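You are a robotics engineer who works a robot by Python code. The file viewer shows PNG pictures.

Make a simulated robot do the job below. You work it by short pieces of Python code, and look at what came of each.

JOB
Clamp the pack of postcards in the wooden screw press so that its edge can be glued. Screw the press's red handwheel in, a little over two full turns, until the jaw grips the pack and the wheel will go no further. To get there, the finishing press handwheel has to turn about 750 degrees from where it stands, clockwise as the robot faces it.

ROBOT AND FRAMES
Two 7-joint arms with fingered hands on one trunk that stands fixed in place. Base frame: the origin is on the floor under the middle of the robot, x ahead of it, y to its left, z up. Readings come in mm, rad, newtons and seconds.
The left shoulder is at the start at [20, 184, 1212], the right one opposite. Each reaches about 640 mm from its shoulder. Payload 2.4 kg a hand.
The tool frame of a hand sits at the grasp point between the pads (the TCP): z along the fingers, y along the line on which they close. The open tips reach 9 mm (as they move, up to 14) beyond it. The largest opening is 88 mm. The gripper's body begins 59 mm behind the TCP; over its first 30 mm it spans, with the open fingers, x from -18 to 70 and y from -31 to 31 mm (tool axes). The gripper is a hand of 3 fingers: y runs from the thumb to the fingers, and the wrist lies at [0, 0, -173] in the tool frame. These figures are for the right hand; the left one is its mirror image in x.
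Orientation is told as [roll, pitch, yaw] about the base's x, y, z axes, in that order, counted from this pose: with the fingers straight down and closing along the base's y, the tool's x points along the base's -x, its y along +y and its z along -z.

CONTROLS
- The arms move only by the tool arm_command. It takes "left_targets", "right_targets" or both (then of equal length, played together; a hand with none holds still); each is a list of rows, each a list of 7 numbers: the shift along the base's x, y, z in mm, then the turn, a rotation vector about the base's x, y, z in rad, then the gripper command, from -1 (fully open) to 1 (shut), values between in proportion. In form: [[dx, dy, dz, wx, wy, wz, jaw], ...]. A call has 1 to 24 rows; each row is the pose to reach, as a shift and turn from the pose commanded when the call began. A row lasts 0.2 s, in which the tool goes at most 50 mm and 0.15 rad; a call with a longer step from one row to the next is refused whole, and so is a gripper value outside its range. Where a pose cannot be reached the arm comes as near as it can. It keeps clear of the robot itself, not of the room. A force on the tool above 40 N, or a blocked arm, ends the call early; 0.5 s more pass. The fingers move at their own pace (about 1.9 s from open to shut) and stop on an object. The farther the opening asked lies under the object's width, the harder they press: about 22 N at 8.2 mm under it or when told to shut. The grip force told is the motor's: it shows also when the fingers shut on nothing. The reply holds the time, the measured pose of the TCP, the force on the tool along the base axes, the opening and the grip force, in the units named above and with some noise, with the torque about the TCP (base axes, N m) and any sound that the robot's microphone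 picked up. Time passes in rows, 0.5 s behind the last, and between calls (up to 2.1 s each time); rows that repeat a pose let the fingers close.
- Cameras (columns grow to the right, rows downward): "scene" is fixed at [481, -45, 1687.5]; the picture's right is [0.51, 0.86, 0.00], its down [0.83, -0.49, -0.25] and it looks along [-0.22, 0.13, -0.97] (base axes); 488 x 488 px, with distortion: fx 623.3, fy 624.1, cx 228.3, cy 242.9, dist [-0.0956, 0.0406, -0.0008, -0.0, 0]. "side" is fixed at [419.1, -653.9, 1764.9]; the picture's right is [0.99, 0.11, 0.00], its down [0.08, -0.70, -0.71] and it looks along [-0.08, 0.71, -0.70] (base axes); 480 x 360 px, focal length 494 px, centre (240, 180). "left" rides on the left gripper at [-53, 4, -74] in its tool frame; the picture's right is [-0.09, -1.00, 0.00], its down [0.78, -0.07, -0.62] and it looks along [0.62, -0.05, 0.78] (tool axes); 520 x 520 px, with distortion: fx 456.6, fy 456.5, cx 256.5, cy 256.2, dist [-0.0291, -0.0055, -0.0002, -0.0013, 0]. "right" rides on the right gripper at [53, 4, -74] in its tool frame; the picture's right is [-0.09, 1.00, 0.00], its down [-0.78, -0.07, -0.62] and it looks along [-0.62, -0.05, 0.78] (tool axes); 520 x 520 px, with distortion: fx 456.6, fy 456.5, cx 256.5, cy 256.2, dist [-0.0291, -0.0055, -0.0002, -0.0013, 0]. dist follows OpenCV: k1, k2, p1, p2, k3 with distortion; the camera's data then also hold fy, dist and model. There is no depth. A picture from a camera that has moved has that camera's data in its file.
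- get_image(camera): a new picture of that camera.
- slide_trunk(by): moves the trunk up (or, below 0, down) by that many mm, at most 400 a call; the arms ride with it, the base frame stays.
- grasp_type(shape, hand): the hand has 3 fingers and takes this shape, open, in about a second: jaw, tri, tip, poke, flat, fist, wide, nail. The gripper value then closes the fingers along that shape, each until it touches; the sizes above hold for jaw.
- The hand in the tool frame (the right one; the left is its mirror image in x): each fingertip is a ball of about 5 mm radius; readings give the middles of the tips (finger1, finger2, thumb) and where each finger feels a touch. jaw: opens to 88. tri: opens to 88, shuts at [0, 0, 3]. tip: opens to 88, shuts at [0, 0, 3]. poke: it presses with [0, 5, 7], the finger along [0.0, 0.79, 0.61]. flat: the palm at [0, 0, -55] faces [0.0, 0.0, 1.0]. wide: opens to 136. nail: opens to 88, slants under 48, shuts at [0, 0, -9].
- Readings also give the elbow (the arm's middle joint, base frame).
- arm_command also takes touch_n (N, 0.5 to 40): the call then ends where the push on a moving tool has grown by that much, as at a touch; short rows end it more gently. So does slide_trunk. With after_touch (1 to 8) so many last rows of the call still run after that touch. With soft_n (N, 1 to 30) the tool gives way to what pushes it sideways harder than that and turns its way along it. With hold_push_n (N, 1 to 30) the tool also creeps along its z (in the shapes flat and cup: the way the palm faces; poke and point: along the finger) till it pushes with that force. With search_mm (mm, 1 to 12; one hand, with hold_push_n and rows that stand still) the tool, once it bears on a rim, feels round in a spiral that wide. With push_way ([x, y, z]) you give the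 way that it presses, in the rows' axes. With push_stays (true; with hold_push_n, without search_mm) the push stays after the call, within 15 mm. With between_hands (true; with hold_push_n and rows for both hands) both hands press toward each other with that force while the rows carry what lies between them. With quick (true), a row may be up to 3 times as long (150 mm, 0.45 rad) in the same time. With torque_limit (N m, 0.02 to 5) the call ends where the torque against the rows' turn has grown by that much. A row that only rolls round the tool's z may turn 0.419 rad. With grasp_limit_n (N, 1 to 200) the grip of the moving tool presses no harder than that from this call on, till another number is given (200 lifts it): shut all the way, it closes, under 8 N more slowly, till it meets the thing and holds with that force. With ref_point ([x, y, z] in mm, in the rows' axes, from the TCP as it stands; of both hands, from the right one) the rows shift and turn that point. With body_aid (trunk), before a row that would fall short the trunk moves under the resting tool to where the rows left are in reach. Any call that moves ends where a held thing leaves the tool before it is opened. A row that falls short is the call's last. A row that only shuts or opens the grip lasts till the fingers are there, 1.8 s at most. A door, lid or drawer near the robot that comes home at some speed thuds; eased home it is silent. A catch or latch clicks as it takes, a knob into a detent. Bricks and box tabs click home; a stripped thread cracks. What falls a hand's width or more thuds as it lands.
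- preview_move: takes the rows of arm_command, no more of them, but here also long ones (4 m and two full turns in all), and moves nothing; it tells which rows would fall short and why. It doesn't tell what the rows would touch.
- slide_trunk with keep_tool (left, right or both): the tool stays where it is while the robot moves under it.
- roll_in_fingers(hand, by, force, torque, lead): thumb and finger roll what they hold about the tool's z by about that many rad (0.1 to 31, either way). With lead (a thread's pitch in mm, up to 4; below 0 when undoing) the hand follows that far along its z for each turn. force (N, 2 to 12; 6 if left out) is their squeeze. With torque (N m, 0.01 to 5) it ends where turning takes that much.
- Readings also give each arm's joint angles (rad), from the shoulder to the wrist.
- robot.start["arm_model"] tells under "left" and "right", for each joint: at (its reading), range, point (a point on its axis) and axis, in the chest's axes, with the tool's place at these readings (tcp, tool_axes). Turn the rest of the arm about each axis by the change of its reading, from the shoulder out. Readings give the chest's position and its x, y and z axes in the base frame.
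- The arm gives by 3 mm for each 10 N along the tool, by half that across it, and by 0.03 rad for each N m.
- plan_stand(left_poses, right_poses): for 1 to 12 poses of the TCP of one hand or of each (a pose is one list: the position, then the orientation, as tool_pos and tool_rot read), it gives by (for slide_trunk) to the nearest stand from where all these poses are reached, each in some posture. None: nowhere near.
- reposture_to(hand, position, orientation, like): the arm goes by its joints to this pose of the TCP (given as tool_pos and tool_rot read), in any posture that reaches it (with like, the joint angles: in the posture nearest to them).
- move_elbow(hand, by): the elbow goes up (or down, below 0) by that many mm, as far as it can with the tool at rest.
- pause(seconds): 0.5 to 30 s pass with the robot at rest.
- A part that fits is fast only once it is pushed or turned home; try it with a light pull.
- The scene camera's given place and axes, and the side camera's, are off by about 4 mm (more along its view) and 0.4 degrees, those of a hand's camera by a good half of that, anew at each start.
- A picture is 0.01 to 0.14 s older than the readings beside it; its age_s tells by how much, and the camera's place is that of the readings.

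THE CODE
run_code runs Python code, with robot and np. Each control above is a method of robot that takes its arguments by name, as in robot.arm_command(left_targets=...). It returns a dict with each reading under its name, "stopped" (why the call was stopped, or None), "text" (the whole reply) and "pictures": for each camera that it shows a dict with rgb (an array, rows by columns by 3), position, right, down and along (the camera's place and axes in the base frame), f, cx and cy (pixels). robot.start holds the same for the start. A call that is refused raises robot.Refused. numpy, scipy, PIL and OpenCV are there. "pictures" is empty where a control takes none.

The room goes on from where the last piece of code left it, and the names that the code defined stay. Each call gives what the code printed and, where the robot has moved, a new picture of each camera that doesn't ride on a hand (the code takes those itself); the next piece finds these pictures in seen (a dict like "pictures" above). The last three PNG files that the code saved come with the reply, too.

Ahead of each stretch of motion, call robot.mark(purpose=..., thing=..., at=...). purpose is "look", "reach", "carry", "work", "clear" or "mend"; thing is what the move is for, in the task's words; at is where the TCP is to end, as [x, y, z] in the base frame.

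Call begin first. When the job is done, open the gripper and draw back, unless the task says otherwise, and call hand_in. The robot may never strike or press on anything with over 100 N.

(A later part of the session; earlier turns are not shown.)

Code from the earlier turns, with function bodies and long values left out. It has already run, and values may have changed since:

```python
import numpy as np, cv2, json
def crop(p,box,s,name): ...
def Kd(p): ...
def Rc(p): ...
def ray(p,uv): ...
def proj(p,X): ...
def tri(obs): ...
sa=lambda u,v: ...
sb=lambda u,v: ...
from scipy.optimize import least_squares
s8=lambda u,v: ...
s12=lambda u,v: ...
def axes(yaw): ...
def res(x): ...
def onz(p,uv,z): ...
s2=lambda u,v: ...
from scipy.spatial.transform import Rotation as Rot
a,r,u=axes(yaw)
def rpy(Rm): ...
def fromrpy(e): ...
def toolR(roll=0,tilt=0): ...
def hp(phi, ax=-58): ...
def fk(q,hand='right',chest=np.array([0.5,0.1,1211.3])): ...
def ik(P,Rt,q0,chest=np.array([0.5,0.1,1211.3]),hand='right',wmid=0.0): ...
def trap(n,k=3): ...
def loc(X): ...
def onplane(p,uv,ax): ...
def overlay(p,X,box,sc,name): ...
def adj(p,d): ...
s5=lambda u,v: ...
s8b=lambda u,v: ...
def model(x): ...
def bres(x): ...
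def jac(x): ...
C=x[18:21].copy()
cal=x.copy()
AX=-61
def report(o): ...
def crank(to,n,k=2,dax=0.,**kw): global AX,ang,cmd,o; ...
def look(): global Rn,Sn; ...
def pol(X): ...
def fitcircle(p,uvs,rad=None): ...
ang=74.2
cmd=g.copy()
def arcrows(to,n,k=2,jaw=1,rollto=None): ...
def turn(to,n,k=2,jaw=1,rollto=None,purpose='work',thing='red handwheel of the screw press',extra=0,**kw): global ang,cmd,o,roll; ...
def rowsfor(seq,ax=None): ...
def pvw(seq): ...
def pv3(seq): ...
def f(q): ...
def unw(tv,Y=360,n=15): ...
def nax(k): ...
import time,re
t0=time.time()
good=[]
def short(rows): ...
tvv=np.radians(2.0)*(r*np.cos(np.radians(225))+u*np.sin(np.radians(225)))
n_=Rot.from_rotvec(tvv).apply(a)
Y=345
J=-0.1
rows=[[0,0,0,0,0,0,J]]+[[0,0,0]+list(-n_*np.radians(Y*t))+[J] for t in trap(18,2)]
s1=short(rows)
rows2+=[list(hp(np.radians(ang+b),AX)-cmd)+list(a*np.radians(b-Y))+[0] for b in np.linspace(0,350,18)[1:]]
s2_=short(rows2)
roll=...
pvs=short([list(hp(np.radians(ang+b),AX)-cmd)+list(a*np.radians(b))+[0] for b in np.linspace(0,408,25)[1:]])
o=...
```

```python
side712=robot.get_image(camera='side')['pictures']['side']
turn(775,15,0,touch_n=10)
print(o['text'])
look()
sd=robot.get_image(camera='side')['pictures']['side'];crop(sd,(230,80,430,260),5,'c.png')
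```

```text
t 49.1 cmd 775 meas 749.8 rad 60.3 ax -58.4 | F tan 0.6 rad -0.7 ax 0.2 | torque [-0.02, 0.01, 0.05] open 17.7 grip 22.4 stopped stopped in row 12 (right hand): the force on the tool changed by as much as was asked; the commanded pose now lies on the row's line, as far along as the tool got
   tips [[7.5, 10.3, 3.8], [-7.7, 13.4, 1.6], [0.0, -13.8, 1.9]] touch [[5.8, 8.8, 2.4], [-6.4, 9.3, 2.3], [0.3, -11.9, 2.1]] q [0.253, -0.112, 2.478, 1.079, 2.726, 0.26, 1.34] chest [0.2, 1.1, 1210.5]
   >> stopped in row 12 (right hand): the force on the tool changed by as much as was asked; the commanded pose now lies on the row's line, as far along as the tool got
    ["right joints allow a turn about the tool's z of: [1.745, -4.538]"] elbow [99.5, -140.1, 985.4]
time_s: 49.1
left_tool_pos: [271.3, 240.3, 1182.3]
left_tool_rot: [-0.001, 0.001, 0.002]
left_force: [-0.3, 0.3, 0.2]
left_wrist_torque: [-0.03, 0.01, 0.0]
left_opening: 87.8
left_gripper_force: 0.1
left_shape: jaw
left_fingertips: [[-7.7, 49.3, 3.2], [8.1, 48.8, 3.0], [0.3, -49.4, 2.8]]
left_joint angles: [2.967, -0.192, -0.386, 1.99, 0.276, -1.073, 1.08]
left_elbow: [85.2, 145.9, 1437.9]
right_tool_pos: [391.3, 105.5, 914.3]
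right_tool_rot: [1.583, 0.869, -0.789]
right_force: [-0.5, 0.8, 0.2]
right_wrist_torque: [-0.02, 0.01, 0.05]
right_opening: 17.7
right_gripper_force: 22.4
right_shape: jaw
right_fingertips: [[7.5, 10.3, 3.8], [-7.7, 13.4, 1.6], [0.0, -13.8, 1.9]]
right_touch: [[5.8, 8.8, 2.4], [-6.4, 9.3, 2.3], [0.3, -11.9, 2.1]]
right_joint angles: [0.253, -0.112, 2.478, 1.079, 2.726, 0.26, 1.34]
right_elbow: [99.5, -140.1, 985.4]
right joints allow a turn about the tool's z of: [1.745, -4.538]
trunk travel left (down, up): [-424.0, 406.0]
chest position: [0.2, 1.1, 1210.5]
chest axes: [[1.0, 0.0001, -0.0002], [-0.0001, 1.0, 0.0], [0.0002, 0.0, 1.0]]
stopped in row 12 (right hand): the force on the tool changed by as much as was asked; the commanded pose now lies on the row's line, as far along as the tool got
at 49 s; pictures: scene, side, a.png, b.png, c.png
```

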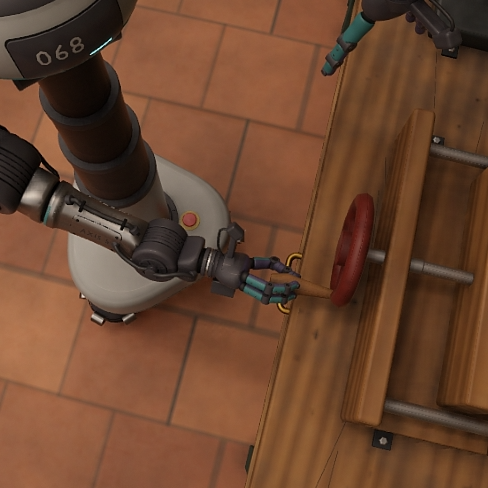

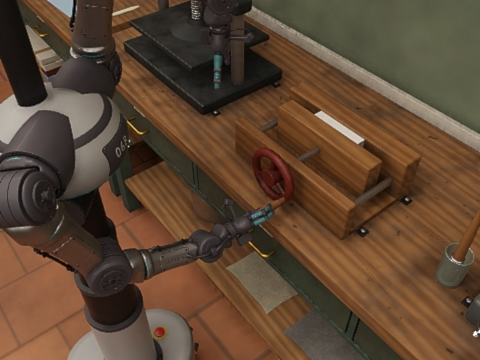

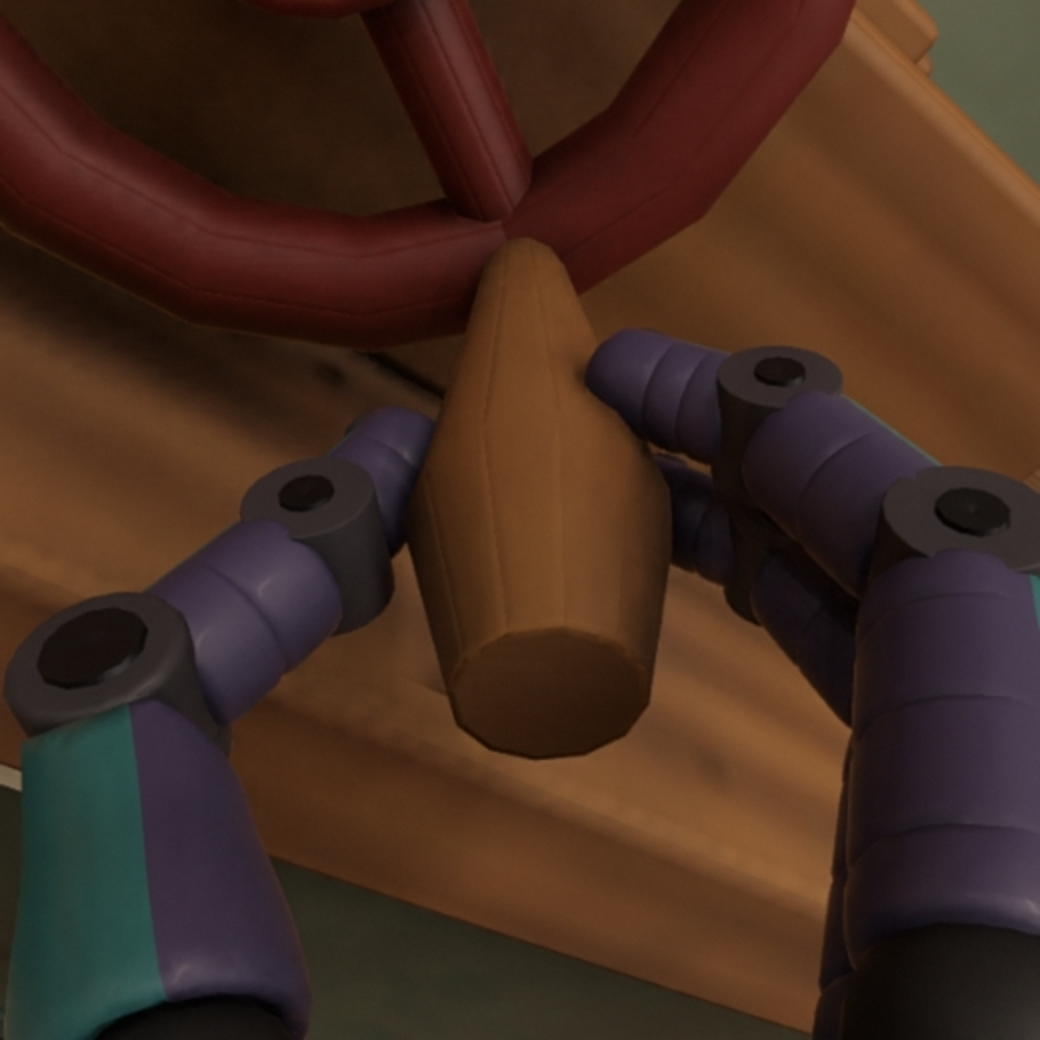

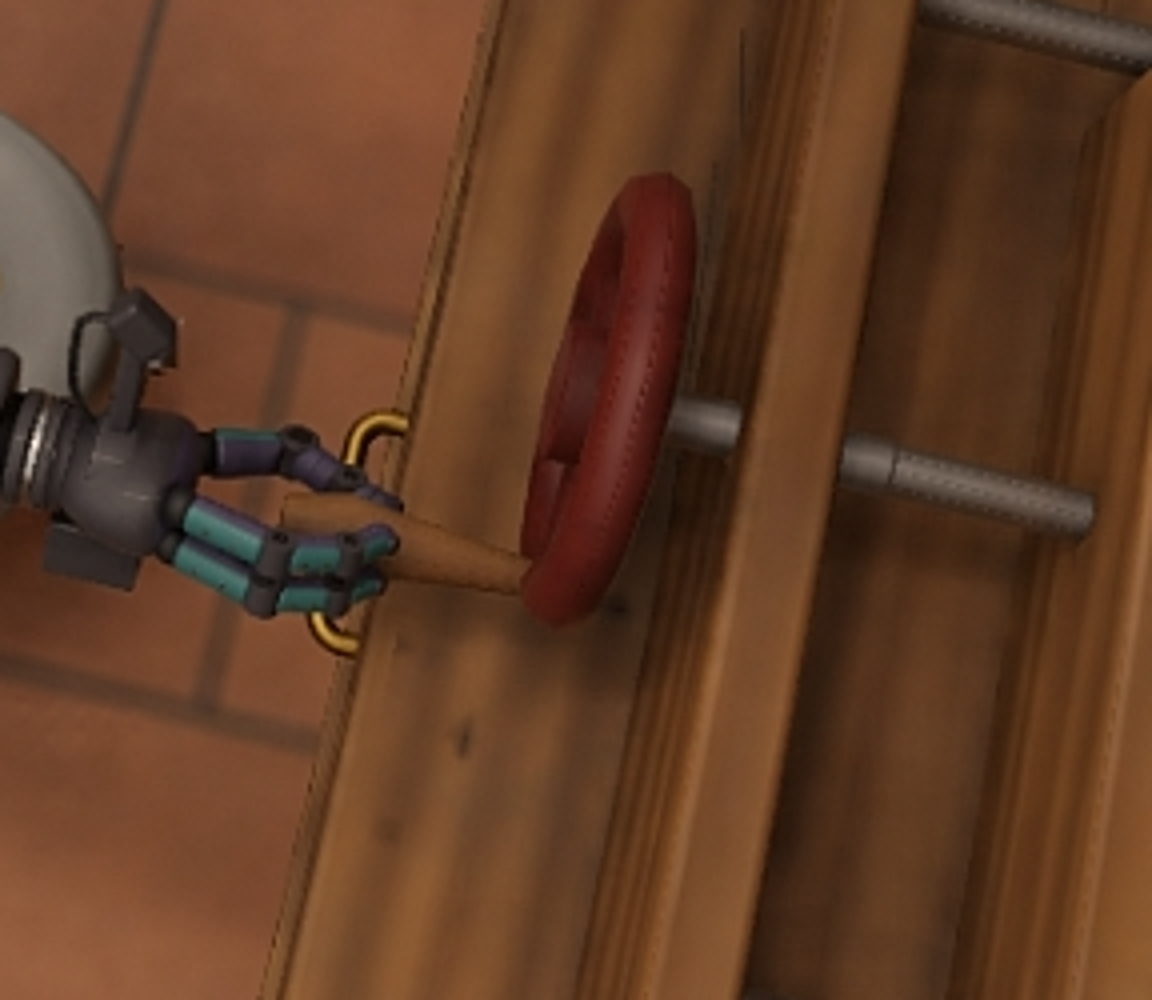

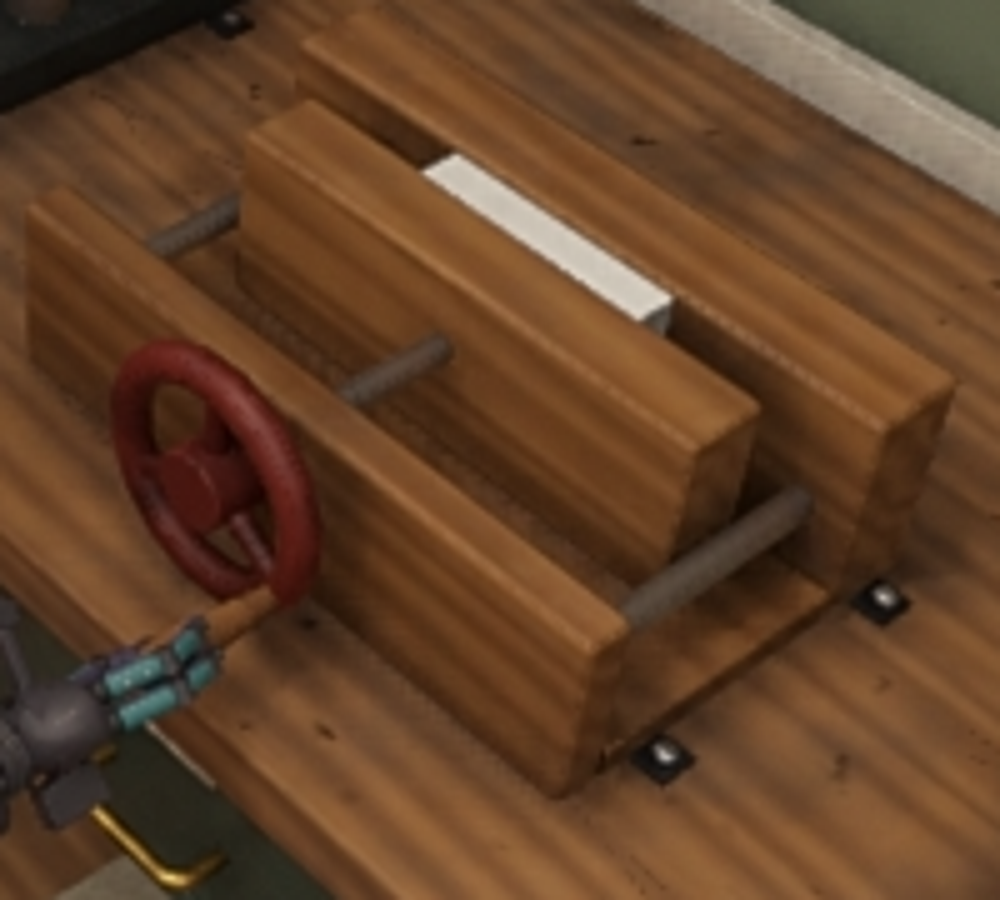

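```python
def tipcenter(p,uvs):
    pc=adj(p,cal[12:18]);X=np.array([onplane(pc,s2(*q),-86) for q in uvs]);Yy=np.c_[(X-C)@r,(X-C)@u]
    c=least_squares(lambda c:np.linalg.norm(Yy-c[:2],axis=1)-c[2],np.r_[Yy.mean(0),8]).x
    return pol(C-86*a+r*c[0]+u*c[1]),c[2].round(1)
print('before',tipcenter(Rn,[(452,680),(465,655),(510,631),(565,628),(620,643),(650,680),(647,715),(622,740),(580,754),(535,758),(490,747),(458,720)]))
ang=750.;cmd=hp(np.radians(ang),AX)
turn(758,4,0,extra=2)
look()
```

```text
before ((np.float64(28.9), np.float64(65.4), np.float64(-86.0)), np.float64(8.0))
t 50.6 cmd 758 meas 753.2 rad 60.2 ax -58.8 | F tan -14.9 rad -3.0 ax -0.0 | torque [-0.11, -0.15, -0.03] open 16.9 grip 22.3 stopped None
   tips [[7.4, 14.0, 5.0], [-7.6, 17.1, 2.5], [0.4, -10.6, 2.6]] touch [[6.1, 11.9, 3.1], [-7.4, 14.3, 3.4], [0.5, -8.0, 2.6]] q [0.251, -0.131, 2.487, 1.044, 2.779, 0.291, 1.408] chest [0.1, 0.3, 1211.7]
    ["right joints allow a turn about the tool's z of: [1.571, -4.538]"] elbow [98.2, -137.3, 987.2]
at 51 s; pictures: scene, side, a.png, b.png
```

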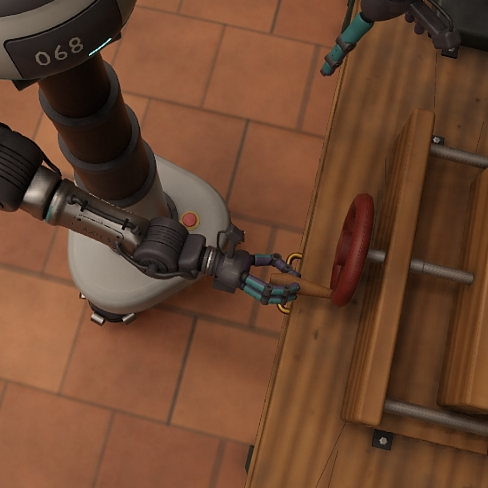

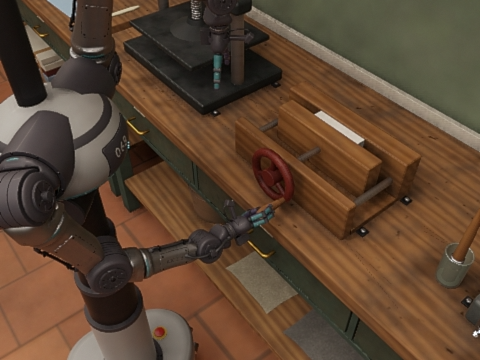

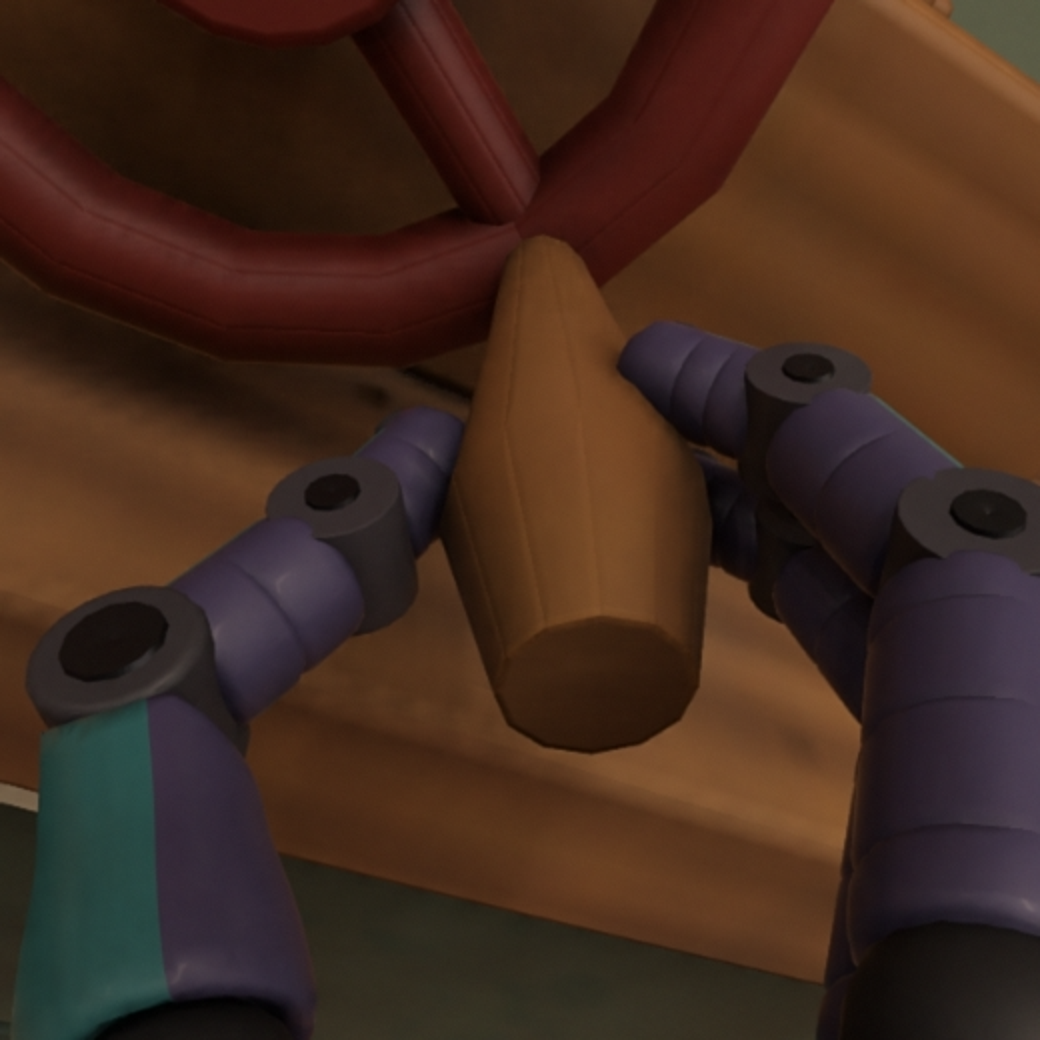

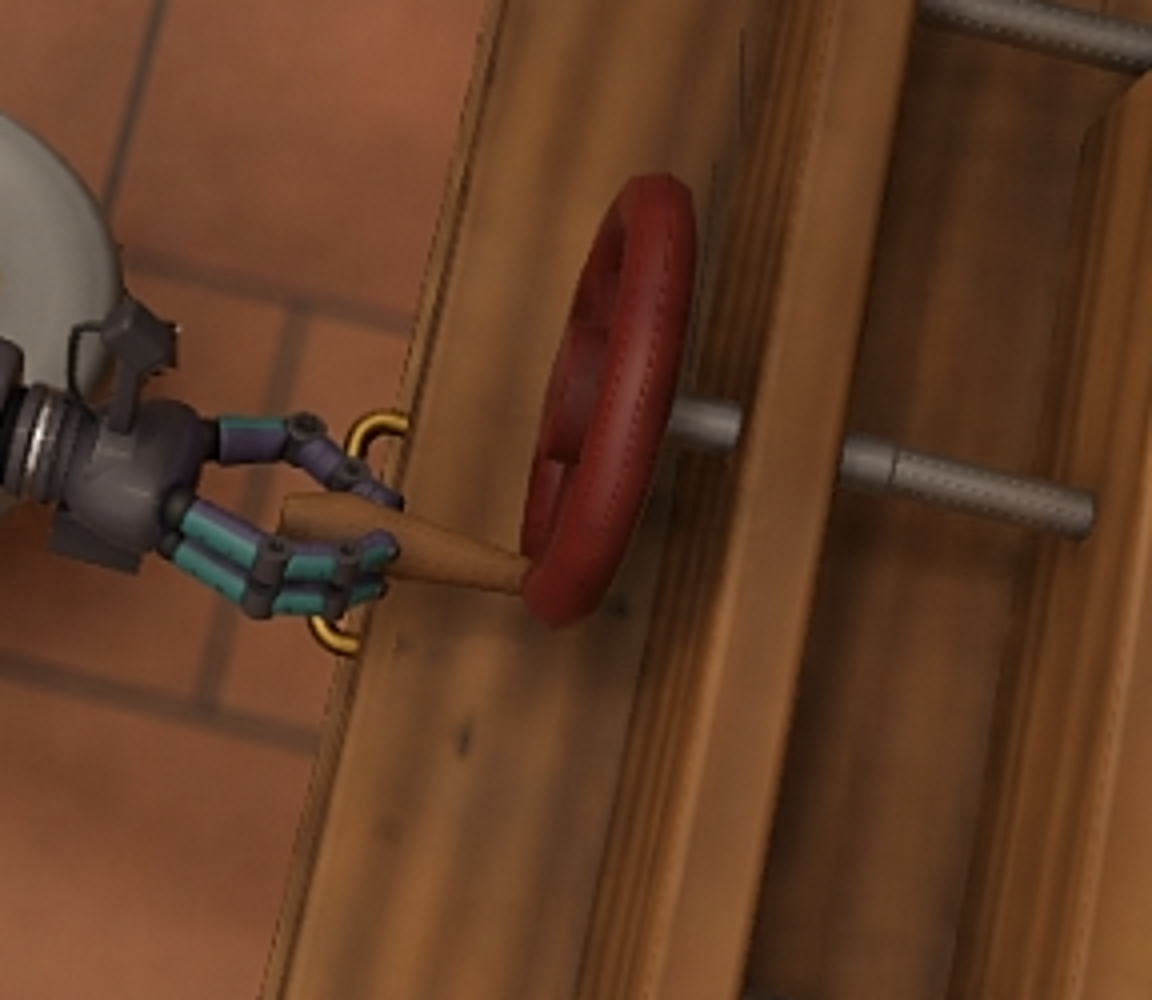

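```python
Sstop=Sn
ts=trap(8,2)
rows=[[0,0,0,0,0,0,-0.35]]+[list(-a*95*t+u*35*max(0,(t-0.4)/0.6)**1.5)+[0,0,0,-1] for t in ts]
s1=short(rows);print(s1)
if s1=='ok':
    g=cmd-a*95+u*35
    robot.mark(purpose='clear',thing='red handwheel of the screw press',at=[float(v) for v in g])
    o=robot.arm_command(right_targets=rows);cmd=g;print(o['text'])
    look()
    sd=robot.get_image(camera='side')['pictures']['side'];crop(sd,(230,80,430,260),5,'c.png')
    overlay(adj(Sn,cal[0:6]),np.array([hp(np.radians(t),-86) for t in (10,20,30,40,50)]),(200,150,488,400),4,'b.png')
    overlay(adj(Rn,cal[12:18]),np.array([hp(np.radians(t),-86) for t in (20,30,40)]),(0,0,520,520),2,'a.png')
```

```text
ok
time_s: 55.5
left_tool_pos: [270.0, 239.9, 1182.3]
left_tool_rot: [-0.001, 0.001, 0.002]
left_force: [0.4, -0.5, 0.1]
left_wrist_torque: [-0.02, 0.01, 0.02]
left_opening: 87.8
left_gripper_force: 0.0
left_shape: jaw
left_fingertips: [[-7.7, 49.3, 3.2], [8.1, 48.8, 3.0], [0.3, -49.4, 2.8]]
left_joint angles: [2.965, -0.192, -0.384, 1.991, 0.278, -1.073, 1.08]
left_elbow: [82.2, 148.4, 1436.5]
right_tool_pos: [319.5, 39.8, 942.6]
right_tool_rot: [1.591, 1.014, -0.787]
right_force: [-0.1, 0.2, 1.1]
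right_wrist_torque: [-0.02, 0.06, -0.02]
right_opening: 88.0
right_gripper_force: 0.0
right_shape: jaw
right_fingertips: [[7.8, 49.9, 3.7], [-7.9, 48.4, 3.8], [0.4, -49.5, 4.1]]
right_joint angles: [-0.045, 0.237, 2.423, 1.73, 2.656, 0.054, 1.648]
right_elbow: [29.5, -224.0, 976.9]
right joints allow a turn about the tool's z of: [1.571, -5.411]
trunk travel left (down, up): [-424.0, 406.0]
chest position: [0.6, -0.5, 1211.2]
chest axes: [[1.0, 0.0, -0.0001], [0.0, 1.0, 0.0001], [0.0001, -0.0001, 1.0]]
at 55 s; pictures: scene, side, c.png, b.png, a.png
```

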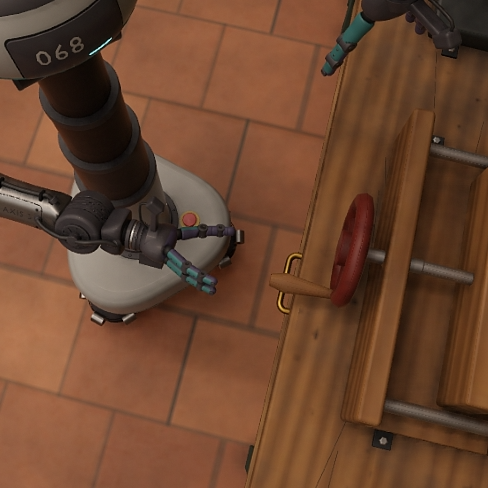

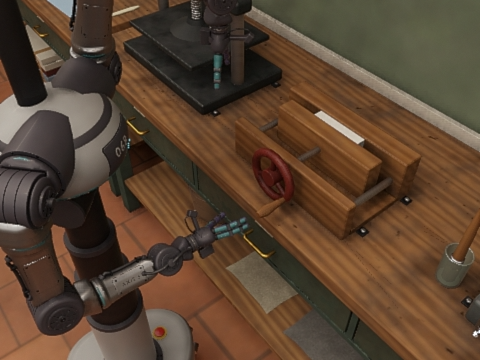

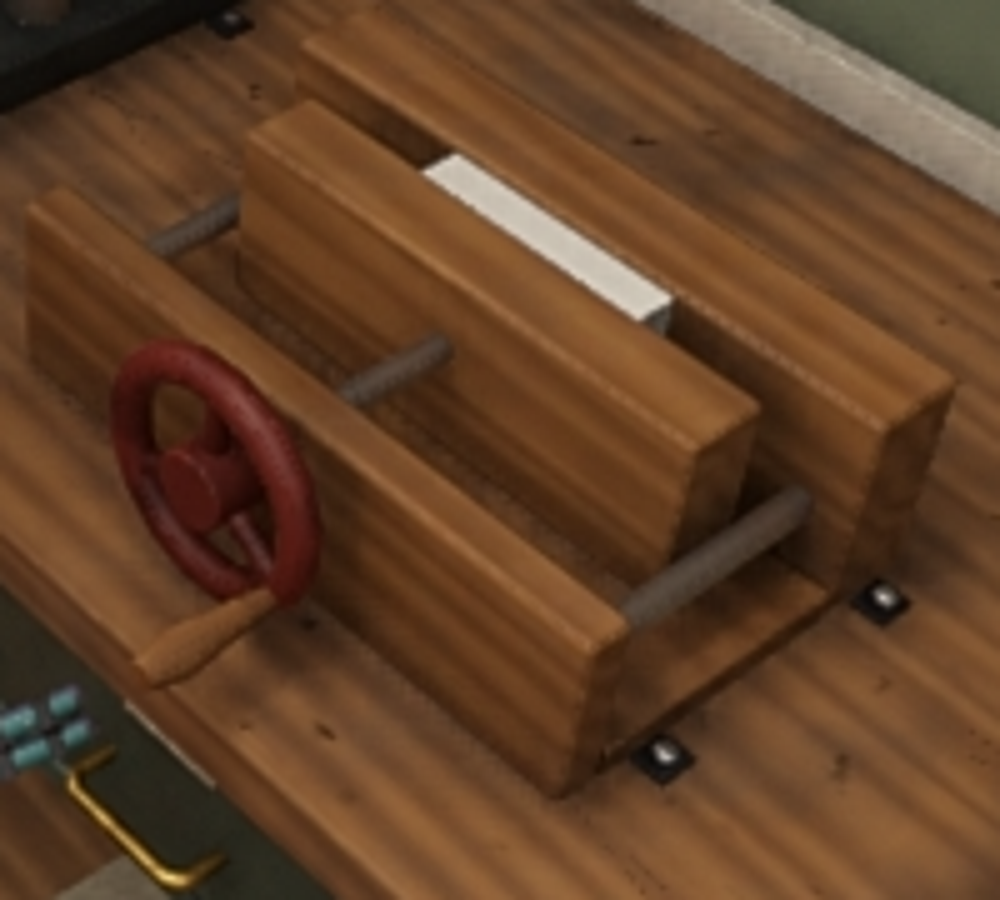

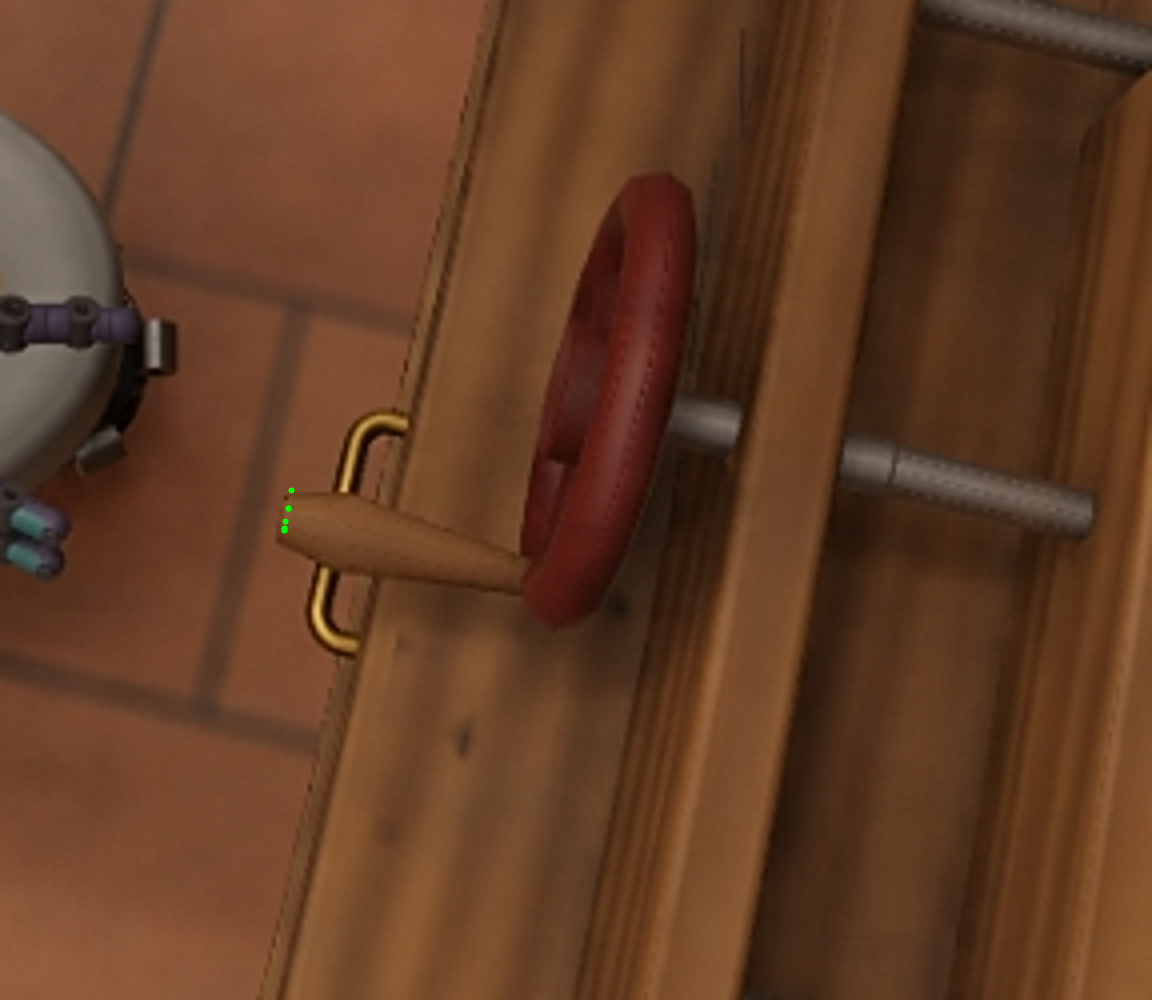

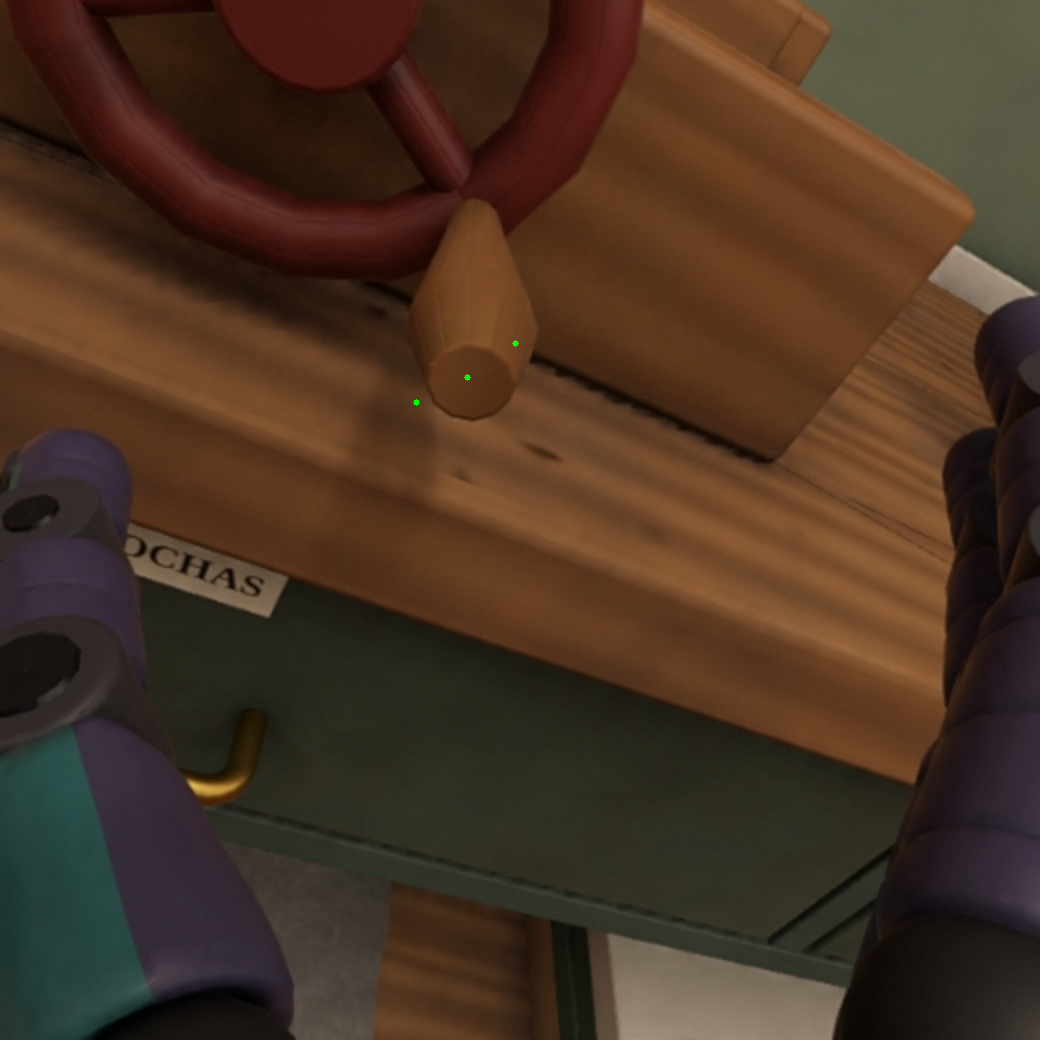

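Request:
hand_in()

```text
Handed in.
```

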